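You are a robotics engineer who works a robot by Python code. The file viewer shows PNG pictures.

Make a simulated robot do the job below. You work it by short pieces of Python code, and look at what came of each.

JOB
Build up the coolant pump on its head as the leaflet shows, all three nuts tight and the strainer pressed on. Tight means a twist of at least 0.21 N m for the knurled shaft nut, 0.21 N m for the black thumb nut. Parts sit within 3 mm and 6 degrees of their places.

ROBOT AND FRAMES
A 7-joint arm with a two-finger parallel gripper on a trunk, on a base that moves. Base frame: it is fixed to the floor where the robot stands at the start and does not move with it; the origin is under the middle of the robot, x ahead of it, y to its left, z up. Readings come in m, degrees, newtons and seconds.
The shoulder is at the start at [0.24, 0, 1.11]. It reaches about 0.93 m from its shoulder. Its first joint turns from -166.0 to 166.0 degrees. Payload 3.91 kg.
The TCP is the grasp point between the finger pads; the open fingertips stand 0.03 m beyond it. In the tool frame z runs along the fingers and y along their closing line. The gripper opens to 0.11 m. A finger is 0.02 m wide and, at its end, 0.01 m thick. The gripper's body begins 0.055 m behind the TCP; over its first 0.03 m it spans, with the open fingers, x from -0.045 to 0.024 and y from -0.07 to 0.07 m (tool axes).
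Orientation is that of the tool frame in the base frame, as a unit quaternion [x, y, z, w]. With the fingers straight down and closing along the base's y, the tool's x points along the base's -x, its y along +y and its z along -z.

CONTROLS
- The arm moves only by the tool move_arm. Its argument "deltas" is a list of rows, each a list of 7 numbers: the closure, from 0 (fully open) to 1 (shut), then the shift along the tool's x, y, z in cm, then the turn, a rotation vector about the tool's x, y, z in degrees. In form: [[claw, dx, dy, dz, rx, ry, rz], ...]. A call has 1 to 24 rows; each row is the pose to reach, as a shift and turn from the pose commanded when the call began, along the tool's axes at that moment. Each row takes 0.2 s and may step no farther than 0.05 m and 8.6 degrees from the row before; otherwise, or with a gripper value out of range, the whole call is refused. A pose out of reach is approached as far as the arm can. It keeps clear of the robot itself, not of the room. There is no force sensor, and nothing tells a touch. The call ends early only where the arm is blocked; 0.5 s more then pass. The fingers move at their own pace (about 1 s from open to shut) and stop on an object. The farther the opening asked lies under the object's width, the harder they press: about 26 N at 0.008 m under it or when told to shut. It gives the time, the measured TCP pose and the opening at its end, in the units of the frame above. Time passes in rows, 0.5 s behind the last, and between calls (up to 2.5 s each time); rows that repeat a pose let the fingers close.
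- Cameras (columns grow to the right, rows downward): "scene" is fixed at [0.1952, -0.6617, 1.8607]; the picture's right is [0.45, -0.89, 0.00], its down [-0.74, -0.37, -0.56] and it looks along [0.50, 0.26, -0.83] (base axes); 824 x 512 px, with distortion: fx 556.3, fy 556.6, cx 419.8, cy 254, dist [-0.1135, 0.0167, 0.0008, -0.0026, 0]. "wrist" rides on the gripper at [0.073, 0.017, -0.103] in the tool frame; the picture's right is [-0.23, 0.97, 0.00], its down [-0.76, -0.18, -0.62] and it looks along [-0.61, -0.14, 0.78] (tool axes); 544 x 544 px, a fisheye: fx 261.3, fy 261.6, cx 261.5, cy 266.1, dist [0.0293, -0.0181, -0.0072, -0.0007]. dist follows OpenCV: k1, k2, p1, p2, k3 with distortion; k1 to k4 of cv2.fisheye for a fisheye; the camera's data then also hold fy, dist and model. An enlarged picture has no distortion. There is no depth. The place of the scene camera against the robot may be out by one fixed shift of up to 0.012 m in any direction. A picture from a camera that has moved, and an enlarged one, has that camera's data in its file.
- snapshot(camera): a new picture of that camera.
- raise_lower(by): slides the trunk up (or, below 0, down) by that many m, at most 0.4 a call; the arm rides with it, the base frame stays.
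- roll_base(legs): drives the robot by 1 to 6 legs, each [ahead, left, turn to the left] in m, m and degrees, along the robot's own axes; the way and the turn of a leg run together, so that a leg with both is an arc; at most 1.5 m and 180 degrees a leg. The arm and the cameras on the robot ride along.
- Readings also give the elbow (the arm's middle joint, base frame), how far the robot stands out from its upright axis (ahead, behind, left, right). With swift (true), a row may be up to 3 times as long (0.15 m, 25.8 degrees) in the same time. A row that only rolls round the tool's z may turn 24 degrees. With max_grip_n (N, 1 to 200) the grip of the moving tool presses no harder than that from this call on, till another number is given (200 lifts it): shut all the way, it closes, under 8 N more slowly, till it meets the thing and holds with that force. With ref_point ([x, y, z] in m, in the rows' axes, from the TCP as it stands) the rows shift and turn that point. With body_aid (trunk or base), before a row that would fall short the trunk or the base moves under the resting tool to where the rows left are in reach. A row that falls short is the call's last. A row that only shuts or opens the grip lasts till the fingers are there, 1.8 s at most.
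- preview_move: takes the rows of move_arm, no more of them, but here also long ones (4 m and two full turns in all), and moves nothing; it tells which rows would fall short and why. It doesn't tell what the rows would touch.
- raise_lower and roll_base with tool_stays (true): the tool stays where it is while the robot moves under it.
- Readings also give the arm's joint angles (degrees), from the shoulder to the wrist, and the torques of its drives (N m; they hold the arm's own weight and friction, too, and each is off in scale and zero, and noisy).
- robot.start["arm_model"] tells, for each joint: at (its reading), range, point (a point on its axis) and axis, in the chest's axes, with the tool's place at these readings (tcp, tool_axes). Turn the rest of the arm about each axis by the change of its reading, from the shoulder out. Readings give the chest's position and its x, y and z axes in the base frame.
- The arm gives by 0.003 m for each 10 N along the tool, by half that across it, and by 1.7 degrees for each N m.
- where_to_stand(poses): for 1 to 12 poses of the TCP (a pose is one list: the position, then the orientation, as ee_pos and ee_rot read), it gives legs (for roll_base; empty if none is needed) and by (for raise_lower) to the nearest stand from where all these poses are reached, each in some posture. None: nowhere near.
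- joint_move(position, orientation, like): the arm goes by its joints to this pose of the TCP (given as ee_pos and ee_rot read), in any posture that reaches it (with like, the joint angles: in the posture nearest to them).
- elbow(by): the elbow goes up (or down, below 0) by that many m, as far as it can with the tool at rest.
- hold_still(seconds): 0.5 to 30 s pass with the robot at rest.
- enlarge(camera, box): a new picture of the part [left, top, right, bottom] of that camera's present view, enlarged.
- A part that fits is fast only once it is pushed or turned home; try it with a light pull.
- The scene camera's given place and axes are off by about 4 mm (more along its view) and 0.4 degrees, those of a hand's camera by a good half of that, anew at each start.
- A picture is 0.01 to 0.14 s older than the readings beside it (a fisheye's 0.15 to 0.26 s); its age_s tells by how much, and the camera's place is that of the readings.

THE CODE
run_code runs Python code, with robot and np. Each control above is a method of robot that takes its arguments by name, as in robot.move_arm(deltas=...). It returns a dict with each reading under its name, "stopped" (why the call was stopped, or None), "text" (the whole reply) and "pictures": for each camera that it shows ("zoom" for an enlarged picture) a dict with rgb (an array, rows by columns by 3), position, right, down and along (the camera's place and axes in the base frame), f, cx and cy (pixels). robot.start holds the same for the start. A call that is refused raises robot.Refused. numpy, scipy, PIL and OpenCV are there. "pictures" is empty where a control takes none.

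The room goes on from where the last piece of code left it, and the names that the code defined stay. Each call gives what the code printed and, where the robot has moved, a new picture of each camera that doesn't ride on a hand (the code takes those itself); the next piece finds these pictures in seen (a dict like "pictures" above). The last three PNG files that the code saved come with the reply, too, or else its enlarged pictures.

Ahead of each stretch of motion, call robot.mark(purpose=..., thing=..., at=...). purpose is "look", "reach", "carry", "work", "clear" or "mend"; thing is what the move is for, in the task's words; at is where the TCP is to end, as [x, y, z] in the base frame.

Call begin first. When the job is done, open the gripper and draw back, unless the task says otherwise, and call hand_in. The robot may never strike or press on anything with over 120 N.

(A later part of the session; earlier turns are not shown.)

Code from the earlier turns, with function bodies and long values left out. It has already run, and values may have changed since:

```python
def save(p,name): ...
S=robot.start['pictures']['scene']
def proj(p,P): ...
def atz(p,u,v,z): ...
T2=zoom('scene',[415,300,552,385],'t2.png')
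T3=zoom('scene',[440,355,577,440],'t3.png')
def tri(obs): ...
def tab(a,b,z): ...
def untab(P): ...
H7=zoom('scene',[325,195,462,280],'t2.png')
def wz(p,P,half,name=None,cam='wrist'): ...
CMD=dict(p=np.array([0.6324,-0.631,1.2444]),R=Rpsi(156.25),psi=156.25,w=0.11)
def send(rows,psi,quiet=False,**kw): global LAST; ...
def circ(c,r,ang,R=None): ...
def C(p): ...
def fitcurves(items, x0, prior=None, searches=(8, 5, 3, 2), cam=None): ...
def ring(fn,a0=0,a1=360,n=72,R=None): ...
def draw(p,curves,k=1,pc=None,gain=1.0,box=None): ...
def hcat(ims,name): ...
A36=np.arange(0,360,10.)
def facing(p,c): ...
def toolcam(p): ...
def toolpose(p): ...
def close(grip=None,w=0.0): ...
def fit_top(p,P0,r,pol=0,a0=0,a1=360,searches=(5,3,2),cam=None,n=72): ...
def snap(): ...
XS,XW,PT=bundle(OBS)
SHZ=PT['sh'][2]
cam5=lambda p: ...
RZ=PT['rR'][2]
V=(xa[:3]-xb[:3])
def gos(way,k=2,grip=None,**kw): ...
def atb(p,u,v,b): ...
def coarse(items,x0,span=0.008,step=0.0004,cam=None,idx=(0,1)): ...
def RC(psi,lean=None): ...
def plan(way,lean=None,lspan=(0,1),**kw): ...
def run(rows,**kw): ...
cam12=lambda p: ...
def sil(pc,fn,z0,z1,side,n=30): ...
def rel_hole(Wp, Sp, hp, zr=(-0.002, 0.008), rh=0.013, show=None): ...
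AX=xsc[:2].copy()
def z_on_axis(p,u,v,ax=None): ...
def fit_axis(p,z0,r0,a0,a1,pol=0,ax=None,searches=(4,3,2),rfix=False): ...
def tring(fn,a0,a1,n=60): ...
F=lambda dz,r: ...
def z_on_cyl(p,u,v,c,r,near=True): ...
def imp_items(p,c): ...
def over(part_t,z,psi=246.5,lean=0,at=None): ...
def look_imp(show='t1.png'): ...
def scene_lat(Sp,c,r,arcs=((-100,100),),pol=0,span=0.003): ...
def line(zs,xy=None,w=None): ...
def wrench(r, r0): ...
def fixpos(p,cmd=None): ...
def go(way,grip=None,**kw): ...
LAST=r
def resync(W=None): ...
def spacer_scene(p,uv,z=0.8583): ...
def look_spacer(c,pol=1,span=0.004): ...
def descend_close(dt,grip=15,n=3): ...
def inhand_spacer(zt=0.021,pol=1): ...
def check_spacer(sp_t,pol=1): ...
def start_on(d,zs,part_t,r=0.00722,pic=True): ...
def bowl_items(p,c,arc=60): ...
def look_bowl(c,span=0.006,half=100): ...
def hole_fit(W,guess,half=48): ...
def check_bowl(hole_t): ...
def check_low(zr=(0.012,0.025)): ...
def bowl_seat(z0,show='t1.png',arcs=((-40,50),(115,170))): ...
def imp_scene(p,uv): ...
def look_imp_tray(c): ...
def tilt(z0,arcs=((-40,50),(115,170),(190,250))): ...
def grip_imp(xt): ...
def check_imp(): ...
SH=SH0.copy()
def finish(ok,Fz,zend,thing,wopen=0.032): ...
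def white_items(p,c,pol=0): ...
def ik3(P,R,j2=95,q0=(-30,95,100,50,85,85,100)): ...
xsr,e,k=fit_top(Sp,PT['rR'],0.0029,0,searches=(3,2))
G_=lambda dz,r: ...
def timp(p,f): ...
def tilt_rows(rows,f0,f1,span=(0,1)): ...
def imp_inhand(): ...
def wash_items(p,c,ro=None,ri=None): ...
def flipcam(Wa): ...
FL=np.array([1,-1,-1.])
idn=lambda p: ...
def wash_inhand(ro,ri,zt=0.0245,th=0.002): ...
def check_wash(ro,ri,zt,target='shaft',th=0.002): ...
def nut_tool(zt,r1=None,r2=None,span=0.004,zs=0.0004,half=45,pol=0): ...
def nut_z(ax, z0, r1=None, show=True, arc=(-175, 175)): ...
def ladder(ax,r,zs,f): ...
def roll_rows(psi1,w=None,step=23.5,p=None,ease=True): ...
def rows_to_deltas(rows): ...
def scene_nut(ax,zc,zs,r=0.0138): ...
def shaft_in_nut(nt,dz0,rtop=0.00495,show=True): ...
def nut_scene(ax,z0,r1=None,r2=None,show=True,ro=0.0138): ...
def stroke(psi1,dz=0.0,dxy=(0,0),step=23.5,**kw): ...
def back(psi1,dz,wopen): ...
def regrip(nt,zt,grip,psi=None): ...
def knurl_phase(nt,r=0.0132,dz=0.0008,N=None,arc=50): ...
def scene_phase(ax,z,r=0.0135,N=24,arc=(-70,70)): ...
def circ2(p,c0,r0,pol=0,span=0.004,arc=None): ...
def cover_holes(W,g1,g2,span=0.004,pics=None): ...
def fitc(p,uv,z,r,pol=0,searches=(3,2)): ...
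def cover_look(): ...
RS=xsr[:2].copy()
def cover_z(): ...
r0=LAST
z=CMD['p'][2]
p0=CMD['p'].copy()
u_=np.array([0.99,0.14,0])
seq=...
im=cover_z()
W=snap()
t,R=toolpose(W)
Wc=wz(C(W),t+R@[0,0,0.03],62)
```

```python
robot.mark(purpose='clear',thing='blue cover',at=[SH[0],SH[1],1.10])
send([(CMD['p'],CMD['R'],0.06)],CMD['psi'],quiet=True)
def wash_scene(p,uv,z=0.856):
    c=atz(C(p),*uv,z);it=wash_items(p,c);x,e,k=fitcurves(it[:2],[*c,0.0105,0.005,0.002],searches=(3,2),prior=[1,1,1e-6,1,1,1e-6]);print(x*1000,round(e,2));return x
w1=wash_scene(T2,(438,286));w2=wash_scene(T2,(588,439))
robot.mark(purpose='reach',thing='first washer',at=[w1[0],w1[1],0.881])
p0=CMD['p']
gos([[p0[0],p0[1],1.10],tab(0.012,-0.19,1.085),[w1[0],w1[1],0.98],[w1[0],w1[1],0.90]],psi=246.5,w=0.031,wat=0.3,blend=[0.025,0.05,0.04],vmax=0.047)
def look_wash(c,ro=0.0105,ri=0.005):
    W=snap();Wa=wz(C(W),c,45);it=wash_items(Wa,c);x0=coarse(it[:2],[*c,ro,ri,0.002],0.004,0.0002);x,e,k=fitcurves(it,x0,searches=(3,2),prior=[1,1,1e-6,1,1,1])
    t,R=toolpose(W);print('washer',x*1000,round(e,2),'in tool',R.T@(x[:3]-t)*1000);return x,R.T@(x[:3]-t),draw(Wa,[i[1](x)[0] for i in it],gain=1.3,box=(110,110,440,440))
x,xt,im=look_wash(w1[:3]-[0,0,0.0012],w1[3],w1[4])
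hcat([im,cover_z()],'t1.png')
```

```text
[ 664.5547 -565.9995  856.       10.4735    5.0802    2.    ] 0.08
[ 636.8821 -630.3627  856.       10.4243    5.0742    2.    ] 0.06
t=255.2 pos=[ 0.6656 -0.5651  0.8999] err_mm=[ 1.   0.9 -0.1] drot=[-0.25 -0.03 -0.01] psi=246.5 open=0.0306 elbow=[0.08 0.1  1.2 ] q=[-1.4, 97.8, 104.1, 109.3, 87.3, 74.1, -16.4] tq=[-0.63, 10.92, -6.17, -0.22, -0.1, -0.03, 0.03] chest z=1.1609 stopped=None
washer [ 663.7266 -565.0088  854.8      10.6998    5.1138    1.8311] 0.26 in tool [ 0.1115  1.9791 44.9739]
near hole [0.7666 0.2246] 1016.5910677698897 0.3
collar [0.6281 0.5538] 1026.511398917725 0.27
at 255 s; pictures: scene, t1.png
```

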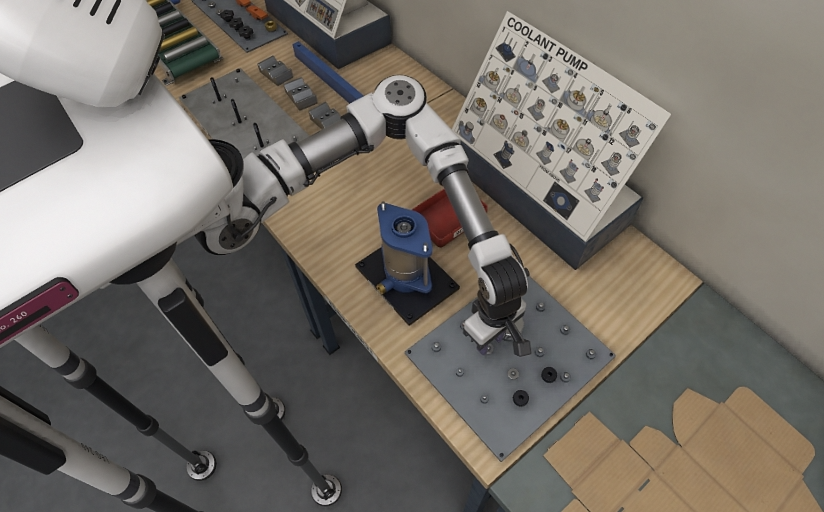

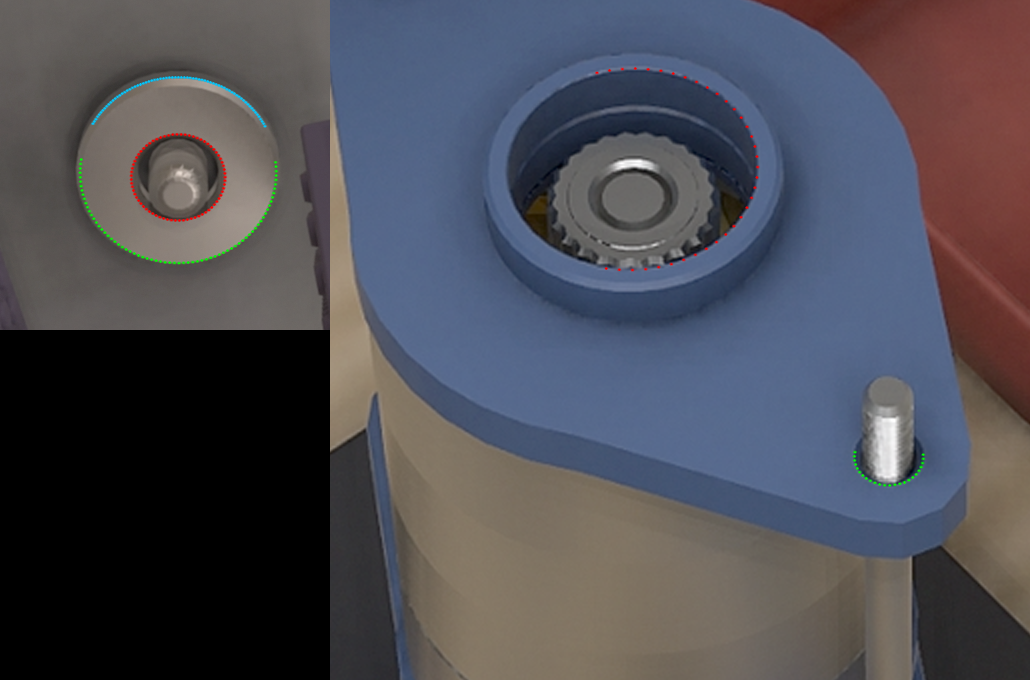

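```python
xt=xt+[0.0005,0,-0.001]
descend_close([xt[0]-0.0005,xt[1],xt[2]-0.0252],grip=15)
WO,WI=0.0105,0.00508
w_t,im=wash_inhand(WO,WI,0.025,0.0016)
Vh=np.r_[V[:2]/np.linalg.norm(V[:2])*0.064,0]
RODL=np.r_[(SH+Vh)[:2],RZ];RODR=np.r_[(SH-Vh)[:2],RZ]
xl,e,k=fit_top(H7,PT['rL'],0.0029,0,searches=(3,2));LS=atz(C(H7),*proj(C(H7),xl[:3]),RZ)[:2];print(LS,RODL,2*AX-RS)
T=over(w_t,RZ+w_t[2]+0.002+0.004-0.001,at=RODL)+[-0.0006,-0.0008,0]
robot.mark(purpose='carry',thing='first washer',at=[T[0],T[1],1.05])
p0=CMD['p']
gos([[p0[0],p0[1],0.98],tab(0.012,-0.14,1.09),[T[0],T[1],1.09],T],blend=[0.04,0.05,0.02],vmax=0.045)
ZB=0.0012   # the hand stands this much higher than it reads
def check_rodpart(which,pt,ro,ri,im):
    W=snap();t,R=toolpose(W);x=t+R@pt;rod=RODL if which=='L' else RODR;axs=LS if which=='L' else RS
    Wa=wz(C(W),x-[0,0,0.003],42);g=np.r_[rod[:2]+[-0.0006,-0.0007],RZ-ZB];fa=facing(Wa,g)
    it=[(Wa,ring(lambda y:(y[:3],0.00297),fa+95,fa+265,50),0)];y=coarse(it,g,0.002,0.0001);y,e,k=fitcurves(it,y,searches=(2,1.5),prior=[1,1,1e-6])
    d=(y-x)[:2];print('rod direct',(y-rod)[:2]*1000,round(e,2),k,'rod-part',d*1000)
    Sp=wz(S,x,69,cam='scene');cs=np.r_[axs-d,x[2]+ZB];u,v=proj(C(Sp),cs)
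    hcat([im,draw(Wa,[it[0][1](y)[0][::2],circ(x,ri,A36)],2,gain=1.4,box=(180,180,365,365)),draw(Sp,[circ(cs,ri,A36),circ(cs-[0,0,0.0005],ro,A36)],4,gain=1.4,box=[int(q) for q in (u-48,v-38,u+48,v+55)])],'t1.png')
    return d
w_t,im=wash_inhand(WO,WI,w_t[2],0.0016);d=check_rodpart('L',w_t,WO,WI,im)
```

```text
t=257.6 pos=[ 0.6636 -0.5649  0.8814] err_mm=[0.9 0.4 0.2] drot=[-0.25 -0.03 -0.01] psi=246.5 open=0.0213 elbow=[0.08 0.1  1.19] q=[-0.8, 96.4, 105.9, 109.0, 89.1, 72.8, -17.0] tq=[0.18, 10.85, -6.32, -0.45, -0.02, -0.05, 0.01] chest z=1.1609 stopped=None
in tool [ 1.1648  0.0669 24.062 ] tilt [1.3247 1.178 ] 0.3
[ 0.7698 -0.2813] [ 0.7708 -0.2812  1.0353] [ 0.7703 -0.2811]
t=261.0 pos=[ 0.7708 -0.2828  1.0637] err_mm=[ 0.  -1.8 -0.7] drot=[-0.25 -0.03 -0.01] psi=246.5 open=0.0213 elbow=[-0.07  0.42  1.24] q=[-59.7, 100.5, 71.6, 141.1, 69.1, 92.9, 6.5] tq=[-0.53, 7.09, -4.58, -2.29, 0.1, -0.03, 0.03] chest z=1.1604 stopped=None
in tool [ 1.1717  0.0955 24.0037] tilt [0.7002 2.6745] 0.47
rod direct [-0.5398  0.3576] 0.58 36 rod-part [-0.0953  2.3229]
at 261 s; pictures: scene, t1.png
```

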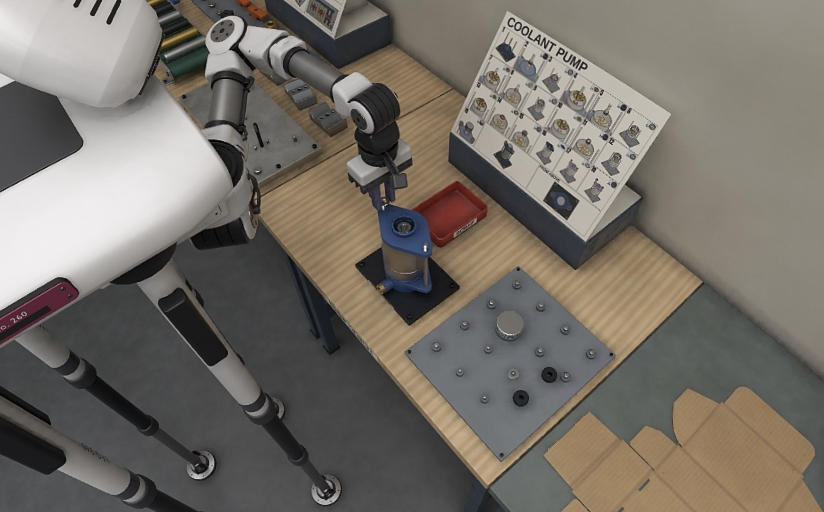

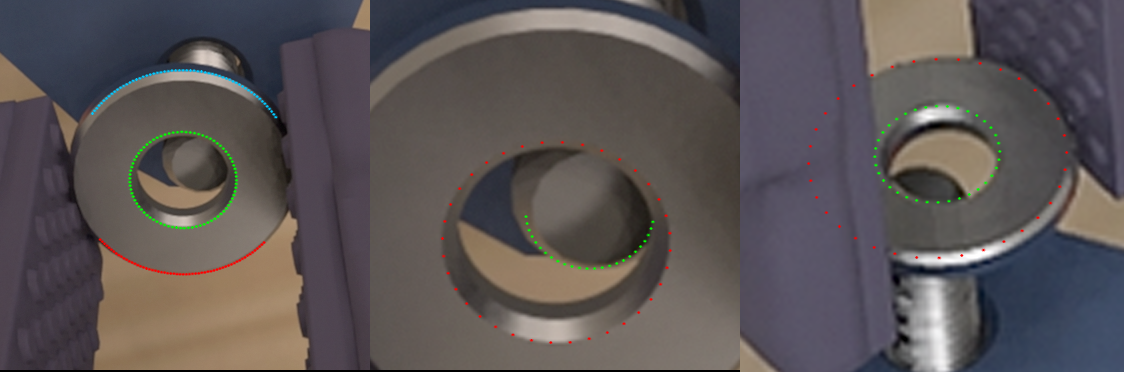

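```python
def wash_on(d,pt,thing):
    z=CMD['p'][2];xy=CMD['p'][:2]+d
    run(line([z,z-0.0015,z-0.004,z-0.007,z-0.009],xy))
    p2,im=wash_inhand(WO,WI,pt[2],0.0016);hcat([im],'t1.png');assert abs(p2[2]-pt[2])<0.001 and abs(p2[0]-pt[0])<0.001
    run(line([(CMD['p'][2]+1.0492)/2,1.0492])+line([1.0492],w=0.031),)
    robot.mark(purpose='clear',thing=thing,at=[xy[0],xy[1],1.085])
    W=snap();t,R=toolpose(W);return im,draw(wz(C(W),t+R@[0,0,0.028],45),[],gain=1.4,box=(100,100,450,450))
ims=wash_on(np.array([-0.0002,0.0024]),w_t,'first washer')
robot.mark(purpose='reach',thing='second washer',at=[w2[0],w2[1],0.881])
p0=CMD['p']
gos([[p0[0],p0[1],1.09],tab(0.012,-0.22,1.085),[w2[0],w2[1],0.97],[w2[0],w2[1],0.90]],blend=[0.02,0.06,0.04],vmax=0.047)
x,xt,im=look_wash(w2[:3],w1[3],w1[4])
hcat([*ims,im],'t1.png')
```

```text
t=262.3 pos=[ 0.7713 -0.2803  1.0564] err_mm=[ 0.7 -1.7  1. ] drot=[-0.22  0.13 -0.01] psi=246.5 open=0.0213 elbow=[-0.08  0.42  1.23] q=[-60.4, 99.8, 72.7, 141.9, 70.3, 92.4, 6.8] tq=[-1.26, 7.26, -4.41, -2.55, 0.42, 0.71, 0.03] chest z=1.1604 stopped=None
in tool [ 2.3307  0.3794 21.5116] tilt [ 1.5758 -6.1078] 0.33
Traceback (most recent call last):
  File "code116", line 9, in <module>
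    ims=wash_on(np.array([-0.0002,0.0024]),w_t,'first washer')
  File "code116", line 5, in wash_on
    p2,im=wash_inhand(WO,WI,pt[2],0.0016);hcat([im],'t1.png');assert abs(p2[2]-pt[2])<0.001 and abs(p2[0]-pt[0])<0.001
                                                                     ^^^^^^^^^^^^^^^^^^^^^^^^^^^^^^^^^^^^^^^^^^^^^^^^^
AssertionError
at 262 s; pictures: scene, t1.png
```

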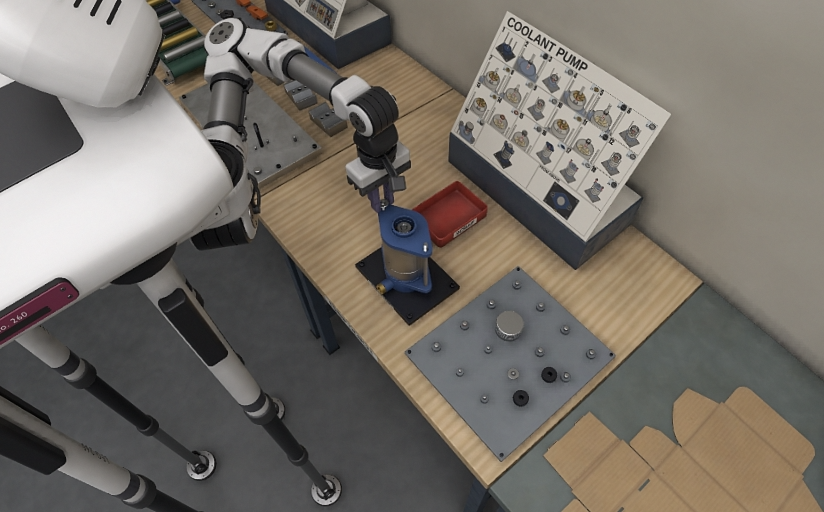

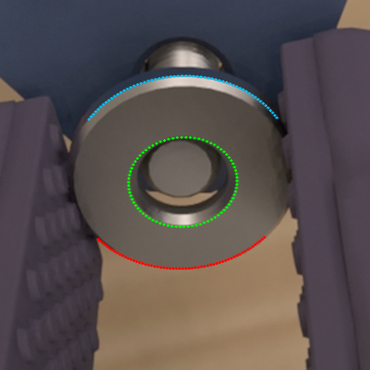

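```python
W=snap();t,R=toolpose(W);q,f=flipcam(wz(toolcam(W),[0,0,0.025],40))
it=[(q,tring(G_(0,WI),f-178,f+178,80),0),(q,tring(G_(-0.0006,0.0109),f+110,f+250),0),(q,tring(G_(-0.0002,0.0102),f-60,f+60),0)]
best=None
for ty in (-5,-10,-15,-20):
    for z0 in (0.021,0.0235):
        x0=coarse(it,[0.001,0,-z0,0,np.radians(ty)],0.003,0.0002,cam=idn);x,e,k=fitcurves(it,x0,searches=(3,2),cam=idn);print(FL*x[:3]*1000,np.degrees(x[3:]),round(e,2),k)
        if best is None or e<best[0]: best=(e,x)
x=best[1]
Sp=wz(S,np.r_[LS,RZ],69,cam='scene');u,v=proj(C(Sp),np.r_[LS,RZ])
hcat([draw(q,[i[1](x)[0][::2] for i in it],2,pc=q,gain=1.4,box=(130,110,420,400)),draw(Sp,[circ(np.r_[LS,RZ],0.003,A36)],6,gain=1.4,box=[int(q_) for q_ in (u-45,v-45,u+50,v+50)])],'t1.png')
```

```text
[ 1.8157  0.2629 22.7149] [ 1.1605 -5.7765] 0.25 188
[ 1.8068  0.2617 22.7316] [ 1.1674 -5.7583] 0.26 188
[ 1.6961  0.2368 22.9367] [ 1.1048 -5.6   ] 0.28 189
[ 1.3652  0.1639 23.5715] [ 0.6938 -5.1821] 0.28 162
[ 0.7891 -0.0883 25.9448] [  0.7919 -10.7827] 0.29 103
[ 0.7097 -0.0757 26.0916] [  0.4289 -10.6743] 0.23 102
[ 2.6475  0.532  21.7363] [  0.1457 -19.1316] 0.81 86
[ 1.4097 -0.2078 28.0571] [  1.0489 -16.0348] 0.29 97
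at 262 s; pictures: t1.png
```

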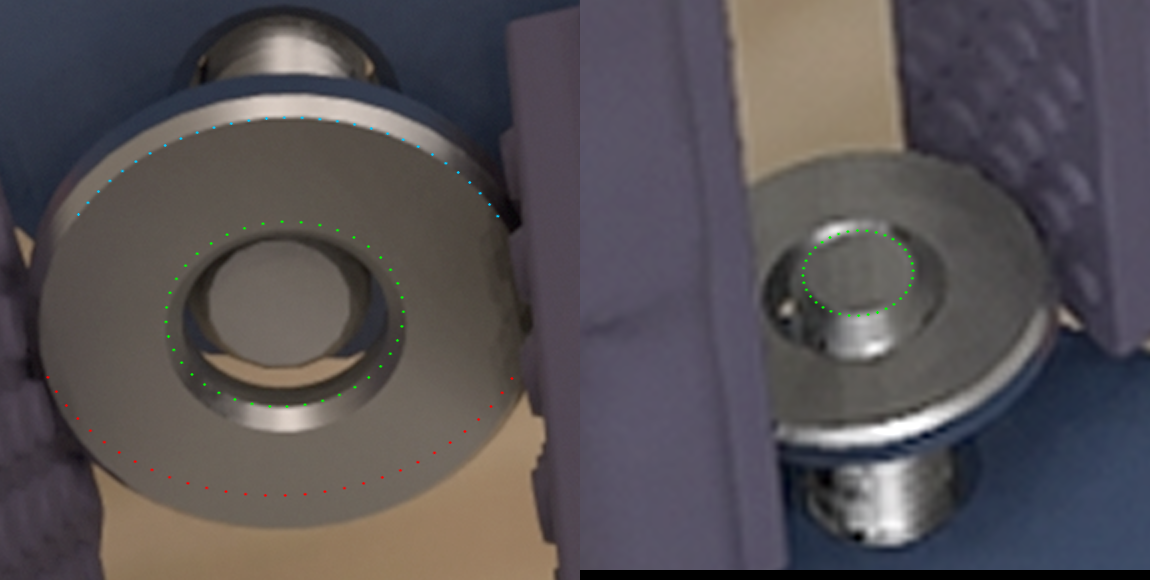

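```python
xy=CMD['p'][:2]+[-0.0003,-0.0006]
run(line([1.053,1.0505,1.0492],xy)+line([1.0492],xy,w=0.031))
robot.mark(purpose='clear',thing='first washer',at=[xy[0],xy[1],1.085])
W=snap();t,R=toolpose(W);im0=draw(wz(C(W),t+R@[0,0,0.028],45),[],gain=1.4,box=(100,100,450,450));hcat([im0],'t1.png')
robot.mark(purpose='reach',thing='second washer',at=[w2[0],w2[1],0.881])
p0=CMD['p']
gos([[p0[0],p0[1],1.09],tab(0.012,-0.22,1.085),[w2[0],w2[1],0.97],[w2[0],w2[1],0.90]],blend=[0.02,0.06,0.04],vmax=0.047)
x,xt,im=look_wash(w2[:3],w1[3],w1[4])
Sp=wz(S,np.r_[LS,RZ],69,cam='scene');u,v=proj(C(Sp),np.r_[LS,RZ])
hcat([im0,im,draw(Sp,[circ(np.r_[LS,1.0205],0.0104,A36)],4,gain=1.4,box=[int(q_) for q_ in (u-45,v-15,u+50,v+75)])],'t1.png')
```

```text
t=263.7 pos=[ 0.77   -0.2795  1.0497] err_mm=[-0.3 -0.3  0.5] drot=[-0.25 -0.03 -0.01] psi=246.5 open=0.0315 elbow=[-0.08  0.42  1.23] q=[-60.5, 99.6, 73.7, 142.4, 71.3, 92.0, 6.5] tq=[0.3, 7.87, -4.57, -2.46, -0.04, 0.01, -0.03] chest z=1.1604 stopped=None
t=267.2 pos=[ 0.6389 -0.63    0.8997] err_mm=[ 2.   0.4 -0.3] drot=[-0.25 -0.03 -0.01] psi=246.5 open=0.0315 elbow=[0.08 0.04 1.18] q=[8.7, 93.1, 101.9, 96.8, 88.3, 77.7, -14.8] tq=[0.19, 11.72, -6.55, -0.19, 0.05, -0.17, -0.04] chest z=1.1682 stopped=None
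washer [ 635.5955 -630.1409  856.       10.633     5.0885    1.8614] 0.24 in tool [ 1.026   2.5896 44.0334]
at 267 s; pictures: scene, t1.png
```

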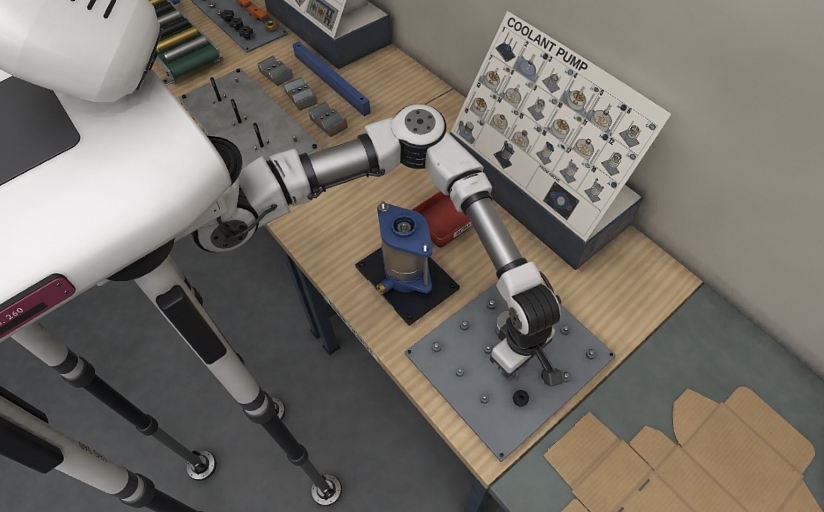

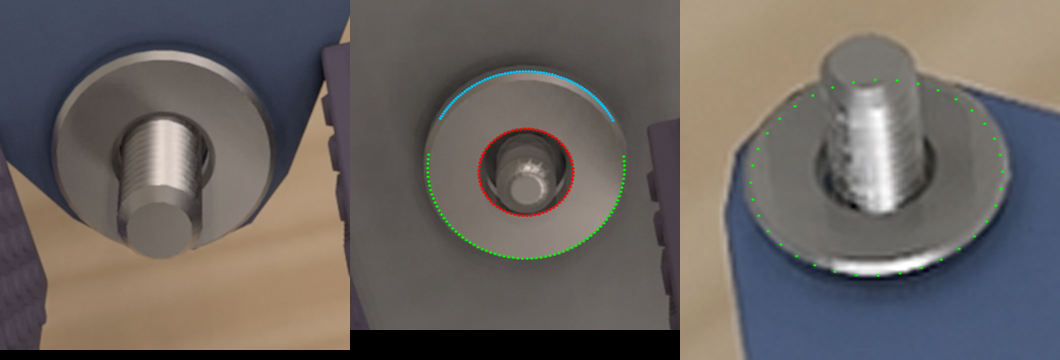

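```python
descend_close([xt[0]-0.0005,xt[1],xt[2]-0.0252],grip=15)
w_t,im=wash_inhand(WO+0.0002,WI,0.025,0.0016)
T=over(w_t,RZ+w_t[2]+0.003+0.004-0.001,at=RODR)+[-0.0006,-0.0008,0]
robot.mark(purpose='carry',thing='second washer',at=[T[0],T[1],1.05])
p0=CMD['p']
gos([[p0[0],p0[1],0.98],tab(0.005,-0.18,1.085),[T[0],T[1],1.085],T],blend=[0.04,0.05,0.015],vmax=0.045)
w_t,im=wash_inhand(WO+0.0002,WI,w_t[2],0.0016);d=check_rodpart('R',w_t,WO,WI,im)
```

```text
t=269.3 pos=[ 0.6355 -0.6296  0.8805] err_mm=[ 1.2  0.2 -0.7] drot=[-0.25 -0.03 -0.01] psi=246.5 open=0.0212 elbow=[0.07 0.04 1.17] q=[9.2, 91.7, 103.4, 96.3, 89.8, 76.4, -15.1] tq=[-0.01, 11.87, -6.22, -0.37, 0.03, -0.01, 0.0] chest z=1.1682 stopped=None
in tool [ 0.2098 -0.0517 24.9718] tilt [1.4542 0.0299] 0.23
t=272.4 pos=[ 0.7202 -0.4005  1.0664] err_mm=[ 1.2 -1.4  0.1] drot=[-0.25 -0.03 -0.01] psi=246.5 open=0.0212 elbow=[0.03 0.3  1.26] q=[-34.1, 103.9, 77.2, 132.3, 71.2, 89.7, -9.7] tq=[-0.3, 7.78, -5.07, -2.46, 0.05, -0.01, 0.05] chest z=1.167 stopped=None
in tool [ 0.2101 -0.0331 24.9521] tilt [ 1.4578 -0.1219] 0.29
rod direct [0.0461 0.478 ] 0.19 44 rod-part [-0.3449  2.3131]
at 272 s; pictures: scene, t1.png
```

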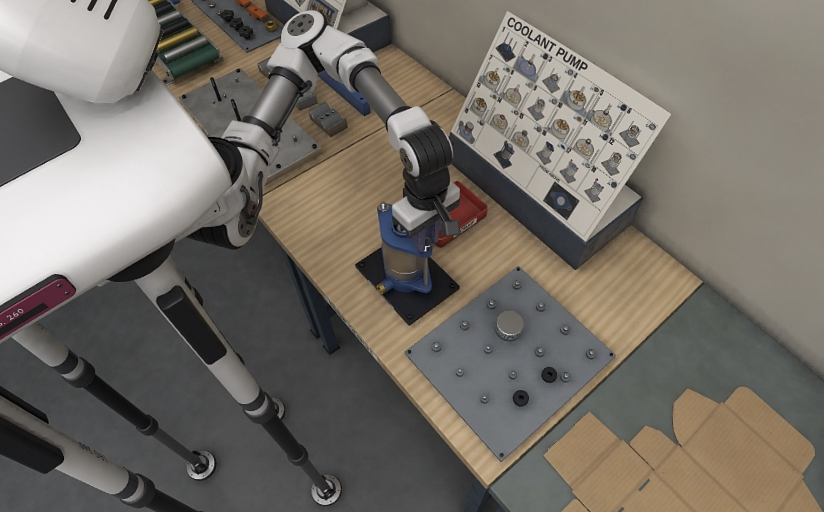

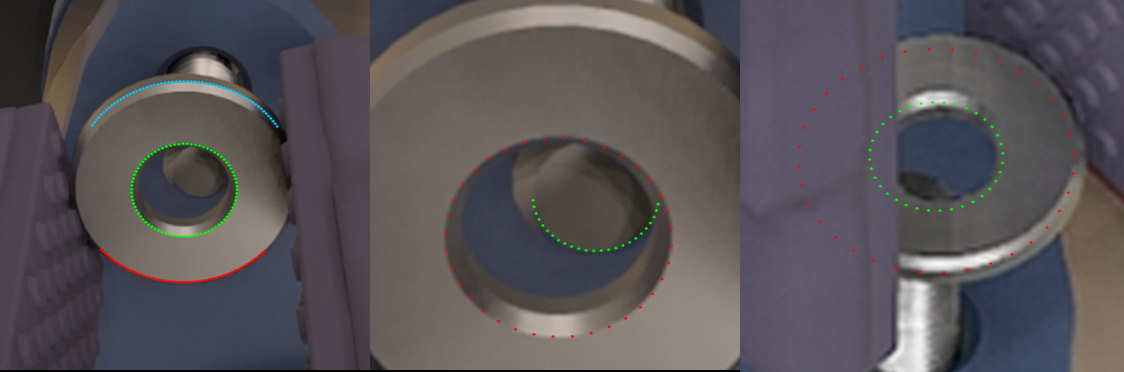

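```python
z=CMD['p'][2];run(line([z-0.001,z-0.003,z-0.003],CMD['p'][:2]+[-0.0003,0.0024]))
w_t,im=wash_inhand(WO+0.0002,WI,w_t[2],0.0016);d=check_rodpart('R',w_t,WO,WI,im)
```

```text
t=273.2 pos=[ 0.7187 -0.3991  1.0629] err_mm=[-0.  -2.4 -0.4] drot=[-0.16  0.03  0.09] psi=246.5 open=0.0212 elbow=[0.03 0.3  1.26] q=[-34.3, 103.8, 77.4, 132.9, 71.5, 89.5, -9.9] tq=[0.44, 7.92, -5.05, -2.22, 0.08, -0.09, 0.02] chest z=1.167 stopped=None
in tool [ 0.2366 -0.0286 24.9091] tilt [ 1.4343 -0.1416] 0.31
rod direct [-0.9915 -1.5397] 0.51 25 rod-part [-0.4502 -1.3756]
at 273 s; pictures: scene, t1.png
```

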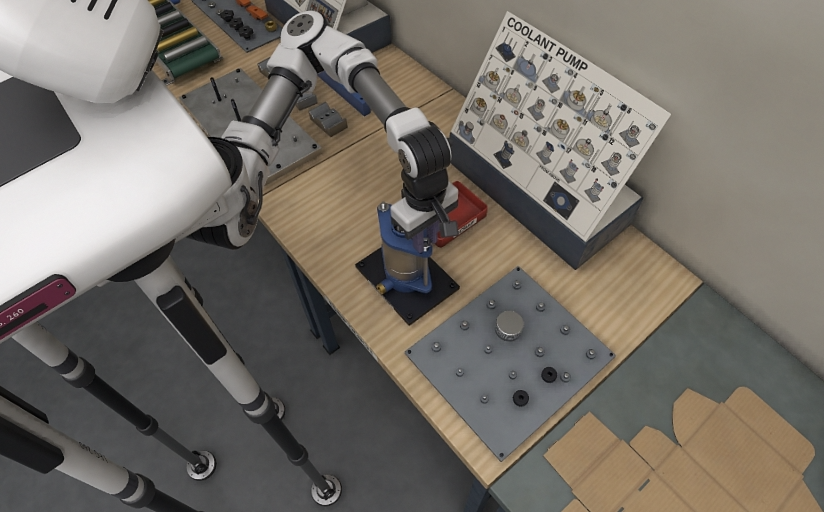

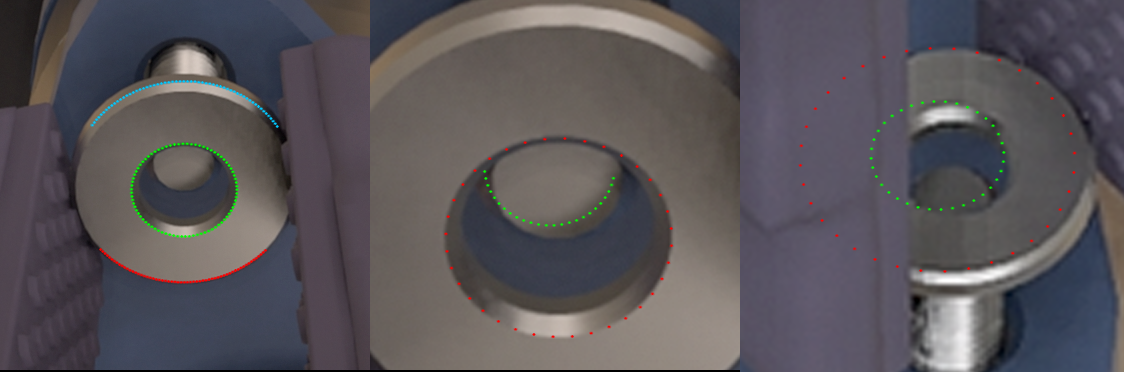

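```python
z=CMD['p'][2];xy=CMD['p'][:2]+[0.0003,0.0001];r0=LAST
run(line([z-0.002,z-0.0045,z-0.007,z-0.010,1.0505,1.049],xy));print(wrench(LAST,r0))
p2,im=wash_inhand(WO+0.0002,WI,w_t[2],0.0016);hcat([im],'t1.png');assert abs(p2[2]-w_t[2])<0.002
robot.mark(purpose='clear',thing='second washer',at=[xy[0],xy[1],1.085])
send([(CMD['p'],CMD['R'],0.031)],CMD['psi'],quiet=True)
W=snap();t,R=toolpose(W);im0=draw(wz(C(W),t+R@[0,0,0.028],45),[],gain=1.4,box=(100,100,450,450));hcat([im,im0],'t1.png')
def tn_scene(p,uv,z=0.868):
    x,e,k=fit_top(p,atz(C(p),*uv,z),0.005,0,searches=(3,2));print(x*1000,round(e,2));return x[:3]
n1=tn_scene(T3,(481,248),0.864);n2=tn_scene(T3,(646,112),0.864)
hcat([draw(T3,[circ(n1,0.005,A36),circ(n1,0.016,A36),circ(n2,0.005,A36),circ(n2,0.016,A36)],2,gain=2.2,box=(410,50,790,320))],'t2.png')
print(untab(n1),untab(n2),untab(atz(C(T3),747,122,0.8603)))
```

```text
t=274.7 pos=[ 0.719 -0.398  1.05 ] err_mm=[-0.  -1.4  1. ] drot=[-0.25 -0.03 -0.01] psi=246.5 open=0.0212 elbow=[0.03 0.3  1.26] q=[-34.3, 103.0, 79.4, 133.7, 73.4, 88.4, -10.2] tq=[-0.34, 7.83, -4.7, -1.92, 0.04, -0.07, 0.06] chest z=1.167 stopped=None
[-0.1017 -0.4134  1.0493]
in tool [ 0.2095 -0.0317 24.9249] tilt [ 1.4563 -0.2964] 0.29
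[ 596.305  -661.8695  864.        5.2984] 0.09
[ 664.1526 -693.7175  864.        5.2828] 0.13
[-0.0076 -0.3547  0.864 ] [ 0.0673 -0.3567  0.864 ] [ 0.0919 -0.3792  0.8603]
at 276 s; pictures: scene, t1.png, t2.png
```

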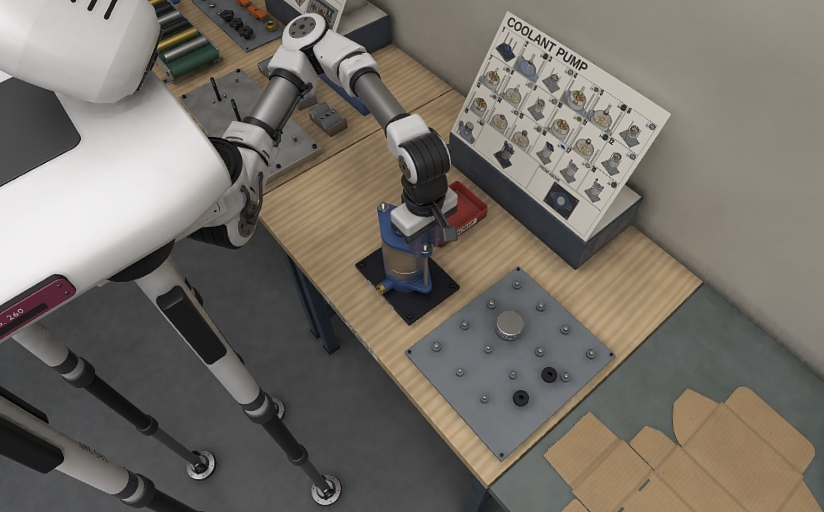

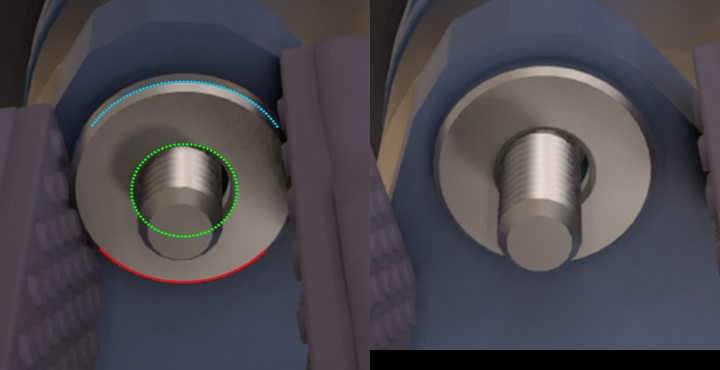

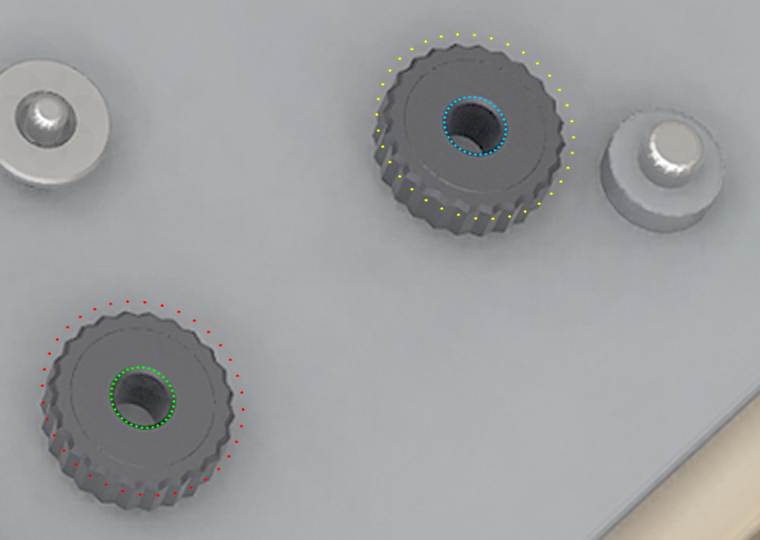

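```python
n1=atz(C(T3),*proj(C(T3),n1),0.862);n2=atz(C(T3),*proj(C(T3),n2),0.862)
robot.mark(purpose='reach',thing='first thumb nut',at=[n2[0],n2[1],0.882])
p0=CMD['p']
gos([[p0[0],p0[1],1.09],tab(0.05,-0.27,1.05),[n2[0],n2[1],0.96],[n2[0],n2[1],0.905]],psi=262,turn=(0.2,0.8),w=0.042,wat=0.2,blend=[0.02,0.06,0.04],vmax=0.047)
W=snap();WN=wz(C(W),n2-[0,0,0.005],50);c=n2-[0,0,0.001]
it=[(WN,ring(lambda x:(x[:3],x[3])),0),(WN,ring(lambda x:(x[:3],x[4])),0)]
x=coarse(it,[*c,0.0053,0.0117],0.005,0.0002);x,e,k=fitcurves(it,x,searches=(4,3,2),prior=[1,1,1e-6,1,1]);print(x*1000,e)
xs_,e,k=fitcurves([(T3,ring(lambda x:(x[:3],x[3])),0),(T3,ring(lambda x:(x[:3],x[4])),0)],[*n2,0.0053,0.0117],searches=(2,1.5),prior=[1,1,1e-6,1,1]);print(xs_*1000,e)
print(tri([(C(WN),*proj(C(WN),x[:3])),(C(T3),*proj(C(T3),xs_[:3]))]))
hcat([draw(WN,[i[1](x)[0][::2] for i in it]+[circ(x[:3]-[0,0,0.001],0.016,A36),circ(x[:3]-[0,0,0.012],0.016,A36)],2,gain=2,box=(110,100,440,440))],'t1.png');xN=x.copy()
```

```text
t=278.7 pos=[ 0.6651 -0.6958  0.9071] err_mm=[ 0.  -2.   2.1] drot=[-0.1  -0.24 -0.03] psi=262.0 open=0.0422 elbow=[ 0.06 -0.    1.18] q=[16.1, 93.3, 102.2, 79.2, 84.6, 78.8, -19.6] tq=[-0.02, 13.12, -6.09, -0.63, 0.12, -0.15, -0.06] chest z=1.1667 stopped=None
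[ 663.3391 -692.6034  861.        5.2768   11.7196] 0.15864778637852692
[ 665.0854 -693.7703  862.        5.2949   11.8671] 0.10246680393665639
(array([ 0.6632, -0.694 ,  0.8647]), [np.float64(0.0006149461730054099), np.float64(0.0006149461730053071)])
at 279 s; pictures: scene, t1.png
```

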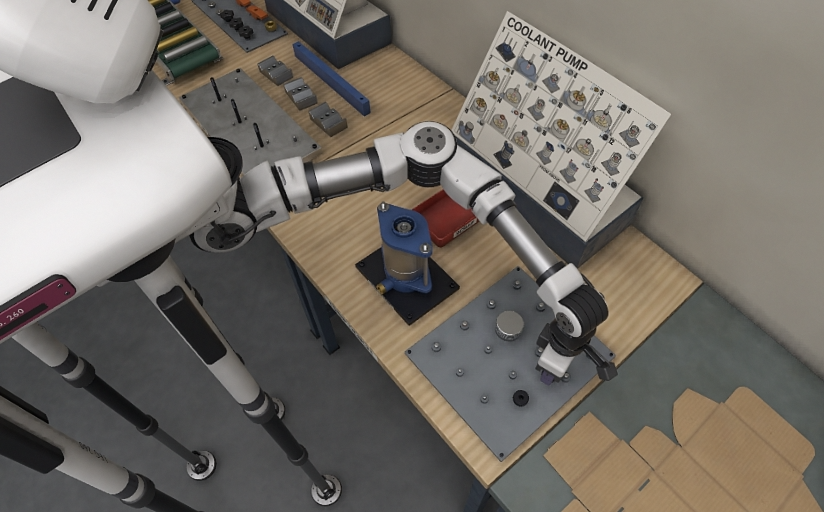

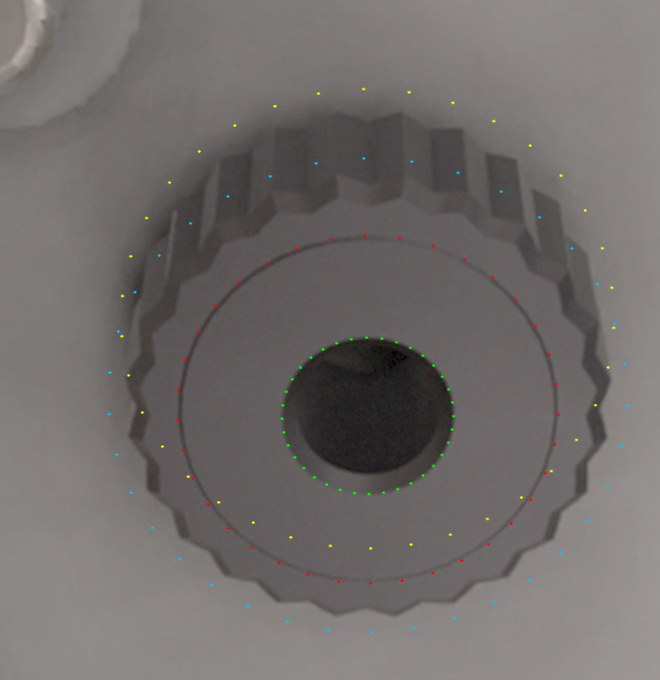

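```python
NR1,NR2=0.00528,0.01173
def grab_nut(xt):
    psi=CMD['psi'];dv=RC(psi)@[xt[0],xt[1],xt[2]-0.020]
    gos([CMD['p']+[dv[0],dv[1],dv[2]*0.55],CMD['p']+dv],n=3,blend=0.004,k=1)
    nt,im=nut_tool(0.020,zs=0.001)
    if abs(nt[0])>0.0005:
        T=CMD['p']+RC(psi)@[nt[0],nt[1]*0.7,0];run([(T,RC(psi),CMD['w'],psi,0),(T,RC(psi),0.0,psi,0)],max_grip_n=20)
    else: close(20)
    return nut_tool(nt[2])
t,R=toolpose(W);nut_t,im2=grab_nut(R.T@(xN[:3]-t))
T=over(nut_t,RZ+nut_t[2]+0.016+0.003,at=RODL)+[-0.0003,0.0005,0]
robot.mark(purpose='carry',thing='first thumb nut',at=[T[0],T[1],1.061])
p0=CMD['p']
gos([[p0[0],p0[1],0.97],tab(0.03,-0.17,1.10),[T[0],T[1],1.10],T],psi=246.5,turn=(0.15,0.7),blend=[0.04,0.06,0.02],vmax=0.045)
def check_tnut(which,nt):
    nt,im=nut_tool(nt[2]);W=snap();t,R=toolpose(W);x=t+R@nt
    g=np.r_[SH[:2],SHZ-ZB];p=wz(C(W),g,40);it=[(p,ring(lambda y:(y[:3],0.00495)),-1),(p,ring(lambda y:(y[:3]+[0,0,0.001],0.00735)),0),(p,ring(lambda y:(y[:3]+[0,0,0.001],0.01045)),0)]
    y=coarse(it,g,0.004,0.0002);y,e,k=fitcurves(it,y,searches=(3,2),prior=[1,1,1e-6]);u,v=proj(C(p),y)
    rod=y+(Vh if which=='L' else -Vh);d=(rod-x)[:2];print('shaft',(y-g)[:2]*1000,round(e,2),'rod-part',d*1000)
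    axs=LS if which=='L' else RS;Sp=wz(S,x,69,cam='scene');cs=np.r_[axs-d,x[2]+ZB];us,vs=proj(C(Sp),cs)
    its=[(Sp,ring(lambda y:(y[:3],NR1)),0),(Sp,ring(lambda y:(y[:3],NR2)),0)]
    hcat([im,draw(p,[i[1](y)[0][::2] for i in it],gain=1.3,box=[int(q) for q in (u-130,v-130,u+130,v+130)]),draw(Sp,[circ(cs,NR1,A36),circ(cs,NR2,A36)],4,gain=2,box=[int(q) for q in (us-55,vs-42,us+55,vs+68)])],'t1.png')
    return nt,d
nut_t,d=check_tnut('L',nut_t)
```

```text
t=279.8 pos=[ 0.6618 -0.6936  0.8797] err_mm=[-1.3 -2.2  0.1] drot=[-0.09 -0.08 -0.03] psi=262.0 open=0.0422 elbow=[ 0.06 -0.    1.17] q=[16.3, 91.3, 103.8, 79.2, 86.3, 76.8, -20.2] tq=[-0.31, 13.12, -5.85, -0.45, 0.09, -0.13, -0.05] chest z=1.1668 stopped=None
nut in tool [-0.1499 -0.7817 19.4146] 0.26 137
t=281.0 pos=[ 0.6617 -0.6935  0.8794] err_mm=[-1.4 -2.1 -0.2] drot=[-0.09 -0.08 -0.03] psi=262.0 open=0.0293 elbow=[ 0.06 -0.    1.17] q=[16.3, 91.3, 103.9, 79.2, 86.3, 76.8, -20.2] tq=[0.01, 13.04, -6.36, -0.7, -0.03, -0.05, 0.01] chest z=1.1667 stopped=None
nut in tool [-0.1632 -0.1349 19.2855] 0.25 140
t=284.9 pos=[ 0.7699 -0.2799  1.0739] err_mm=[-0.4  0.9  0.3] drot=[-0.16  0.03  0.09] psi=246.5 open=0.0293 elbow=[-0.07  0.42  1.23] q=[-58.9, 97.1, 69.8, 141.4, 69.8, 96.5, 5.2] tq=[0.43, 7.84, -4.92, -2.86, -0.06, 0.01, -0.03] chest z=1.167 stopped=None
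nut in tool [-0.0692 -0.1273 19.1166] 0.2 145
shaft [-0.0691 -0.7054] 0.64 rod-part [ 0.4843 -1.4148]
at 285 s; pictures: scene, t1.png
```

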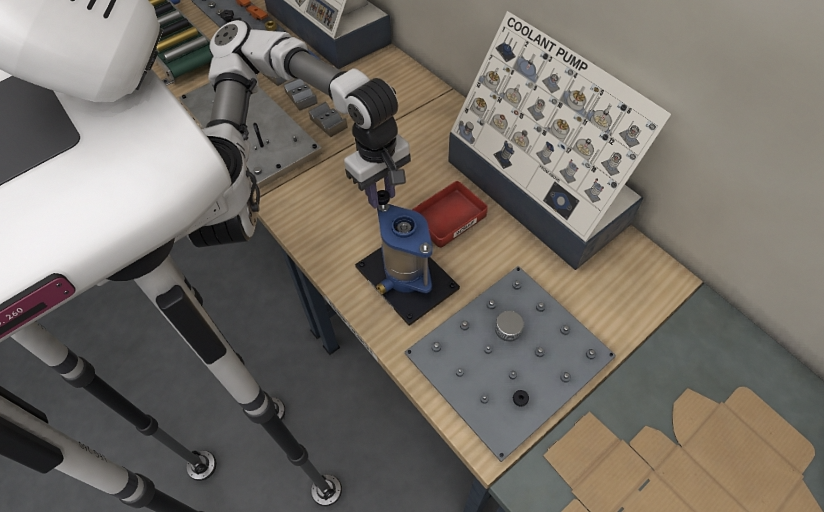

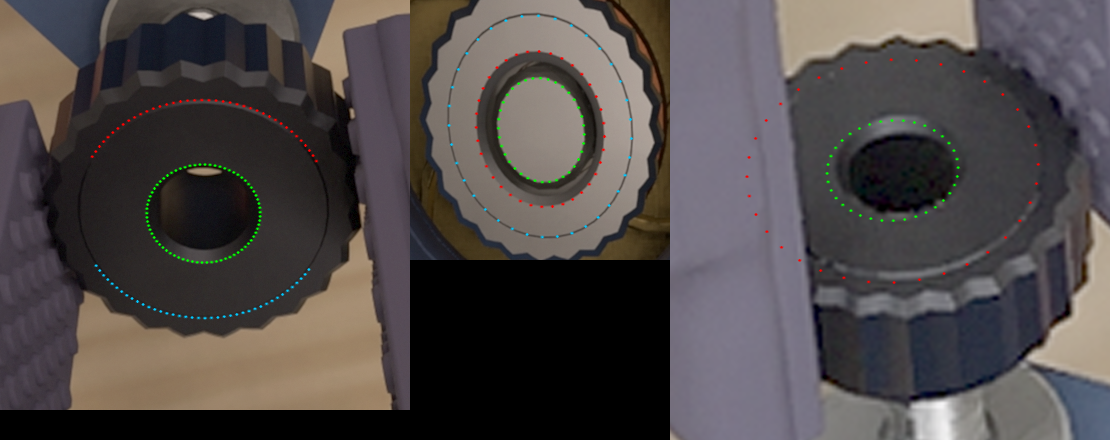

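```python
robot.mark(purpose='work',thing='first thumb nut',at=[RODL[0],RODL[1],1.056])
z=CMD['p'][2];r0=LAST;xy=CMD['p'][:2]+[0.00035,-0.0011]
run(line([z-0.001,z-0.0035,z-0.006,z-0.0085,z-0.0105],xy));Fz=wrench(LAST,r0);print(Fz)
if Fz[2]<4 and LAST['ee_pos'][2]-CMD['p'][2]<0.0015:
    run(line([z-0.0125,z-0.0145],xy));print(wrench(LAST,r0))
nt,im=nut_tool(nut_t[2],zs=0.002)
zN,imS=nut_scene(LS,1.043);hcat([im,imS],'t1.png')
```

```text
t=286.4 pos=[ 0.7704 -0.2818  1.0636] err_mm=[-0.3  0.1  0.5] drot=[0.13 0.22 0.24] psi=246.5 open=0.0293 elbow=[-0.07  0.42  1.22] q=[-58.7, 96.6, 71.8, 141.6, 71.5, 95.9, 5.1] tq=[0.49, 7.4, -4.96, -2.63, 0.67, -0.84, 0.01] chest z=1.167 stopped=None
[-1.7242  4.6657  3.4117]
t=287.1 pos=[ 0.7706 -0.2803  1.0605] err_mm=[-0.1  1.6  1.4] drot=[0.1  0.06 0.24] psi=246.5 open=0.0294 elbow=[-0.07  0.41  1.22] q=[-58.8, 96.4, 72.3, 141.9, 72.0, 95.7, 5.0] tq=[1.09, 7.62, -4.99, -3.19, 0.71, -0.85, -0.03] chest z=1.167 stopped=None
[-1.9856  5.0014  2.8213]
nut in tool [-0.1751 -0.0801 19.1192] 0.27 148
nut top z 1042.76 0.45 99
at 287 s; pictures: scene, t1.png
```

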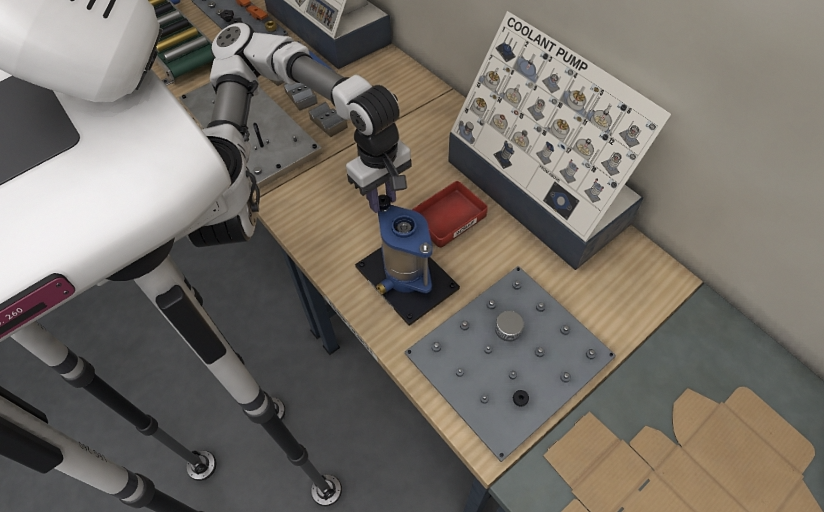

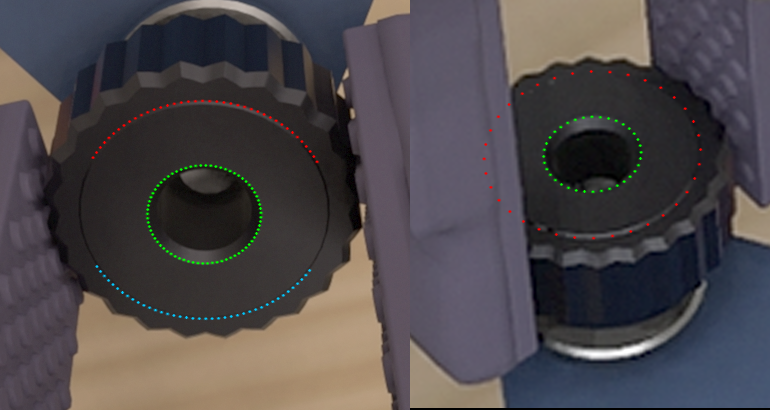

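```python
nt,im=nut_tool(0.0191)
z,im2=nut_scene(LS,1.043)
hcat([im,im2],'t1.png')
W=snap();save(W,'w.png') if 'save' in globals() else None
print(LAST['joint angles'],LAST['joint torques'],LAST['ee_pos'],LAST['text'])
```

```text
nut in tool [-0.156  -0.0758 19.0863] 0.29 146
nut top z 1042.75 0.46 96
[-58.8, 96.4, 72.3, 141.9, 72.0, 95.7, 5.0] [1.09, 7.62, -4.99, -3.19, 0.71, -0.85, -0.03] [0.7706, -0.2803, 1.0605] clock: 287.1
ee_pos: [0.7706, -0.2803, 1.0605]
ee_rot: [-0.55, 0.835, 0.001, 0.0]
opening: 0.0294
joint angles: [-58.8, 96.4, 72.3, 141.9, 72.0, 95.7, 5.0]
joint torques: [1.09, 7.62, -4.99, -3.19, 0.71, -0.85, -0.03]
elbow: [0.8484, 0.0675, 1.2188]
joints allow a turn about the tool's z of: [170.0, -180.0]
trunk travel left (down, up): [-0.683, 0.0]
robot x, y, heading: [0.3217, -0.0138, -23.4]
stands out: [0.574, 0.34, 0.353, 0.34]
chest position: [0.4486, -0.0717, 1.167]
chest axes: [[0.9186, -0.3951, 0.0002], [0.3951, 0.9186, -0.0002], [-0.0001, 0.0003, 1.0]]
at 287 s; pictures: t1.png, w.png
```

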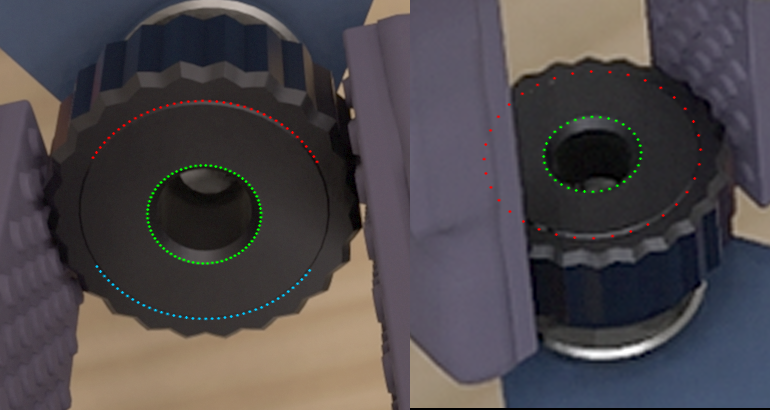

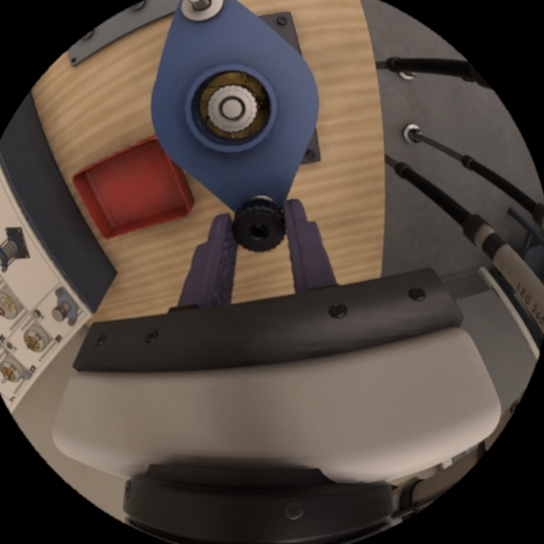

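```python
robot.mark(purpose='work',thing='black thumb nut on the left rod',at=[0.7704,-0.2811,1.0555])
r0=LAST
T=CMD['p']+[-0.0003,0.0008,-0.002]
rows=[(T,CMD['R'],0.0,CMD['psi'],0.0)]
rr=roll_rows(92,p=T)
rr=[(T+np.array([0,0,-0.0012])*((r[3]-246.5)/(92-246.5)),)+r[1:] for r in rr]
r=run(rows+rr)
print(r['joint torques'],wrench(r,r0))
nt,im=nut_tool(0.0191)
z,im2=nut_scene(LS,1.041)
hcat([im,im2],'t1.png')
```

```text
t=289.3 pos=[ 0.7696 -0.2823  1.0593] err_mm=[-0.8 -1.2  3.4] drot=[-0.49 -0.01  0.51] psi=92.0 open=0.0293 elbow=[-0.06  0.41  1.18] q=[-57.1, 90.4, 70.8, 142.2, 74.5, 100.8, 157.6] tq=[-1.22, 7.27, -3.05, -1.41, 0.35, 1.09, 0.06] chest z=1.1689 stopped=None
[-1.22, 7.27, -3.05, -1.41, 0.35, 1.09, 0.06] [-1.112  -9.4721  5.3792]
nut in tool [-0.3964 -0.1442 19.2792] 0.23 150
nut top z 1042.29 0.65 37
at 289 s; pictures: scene, t1.png
```

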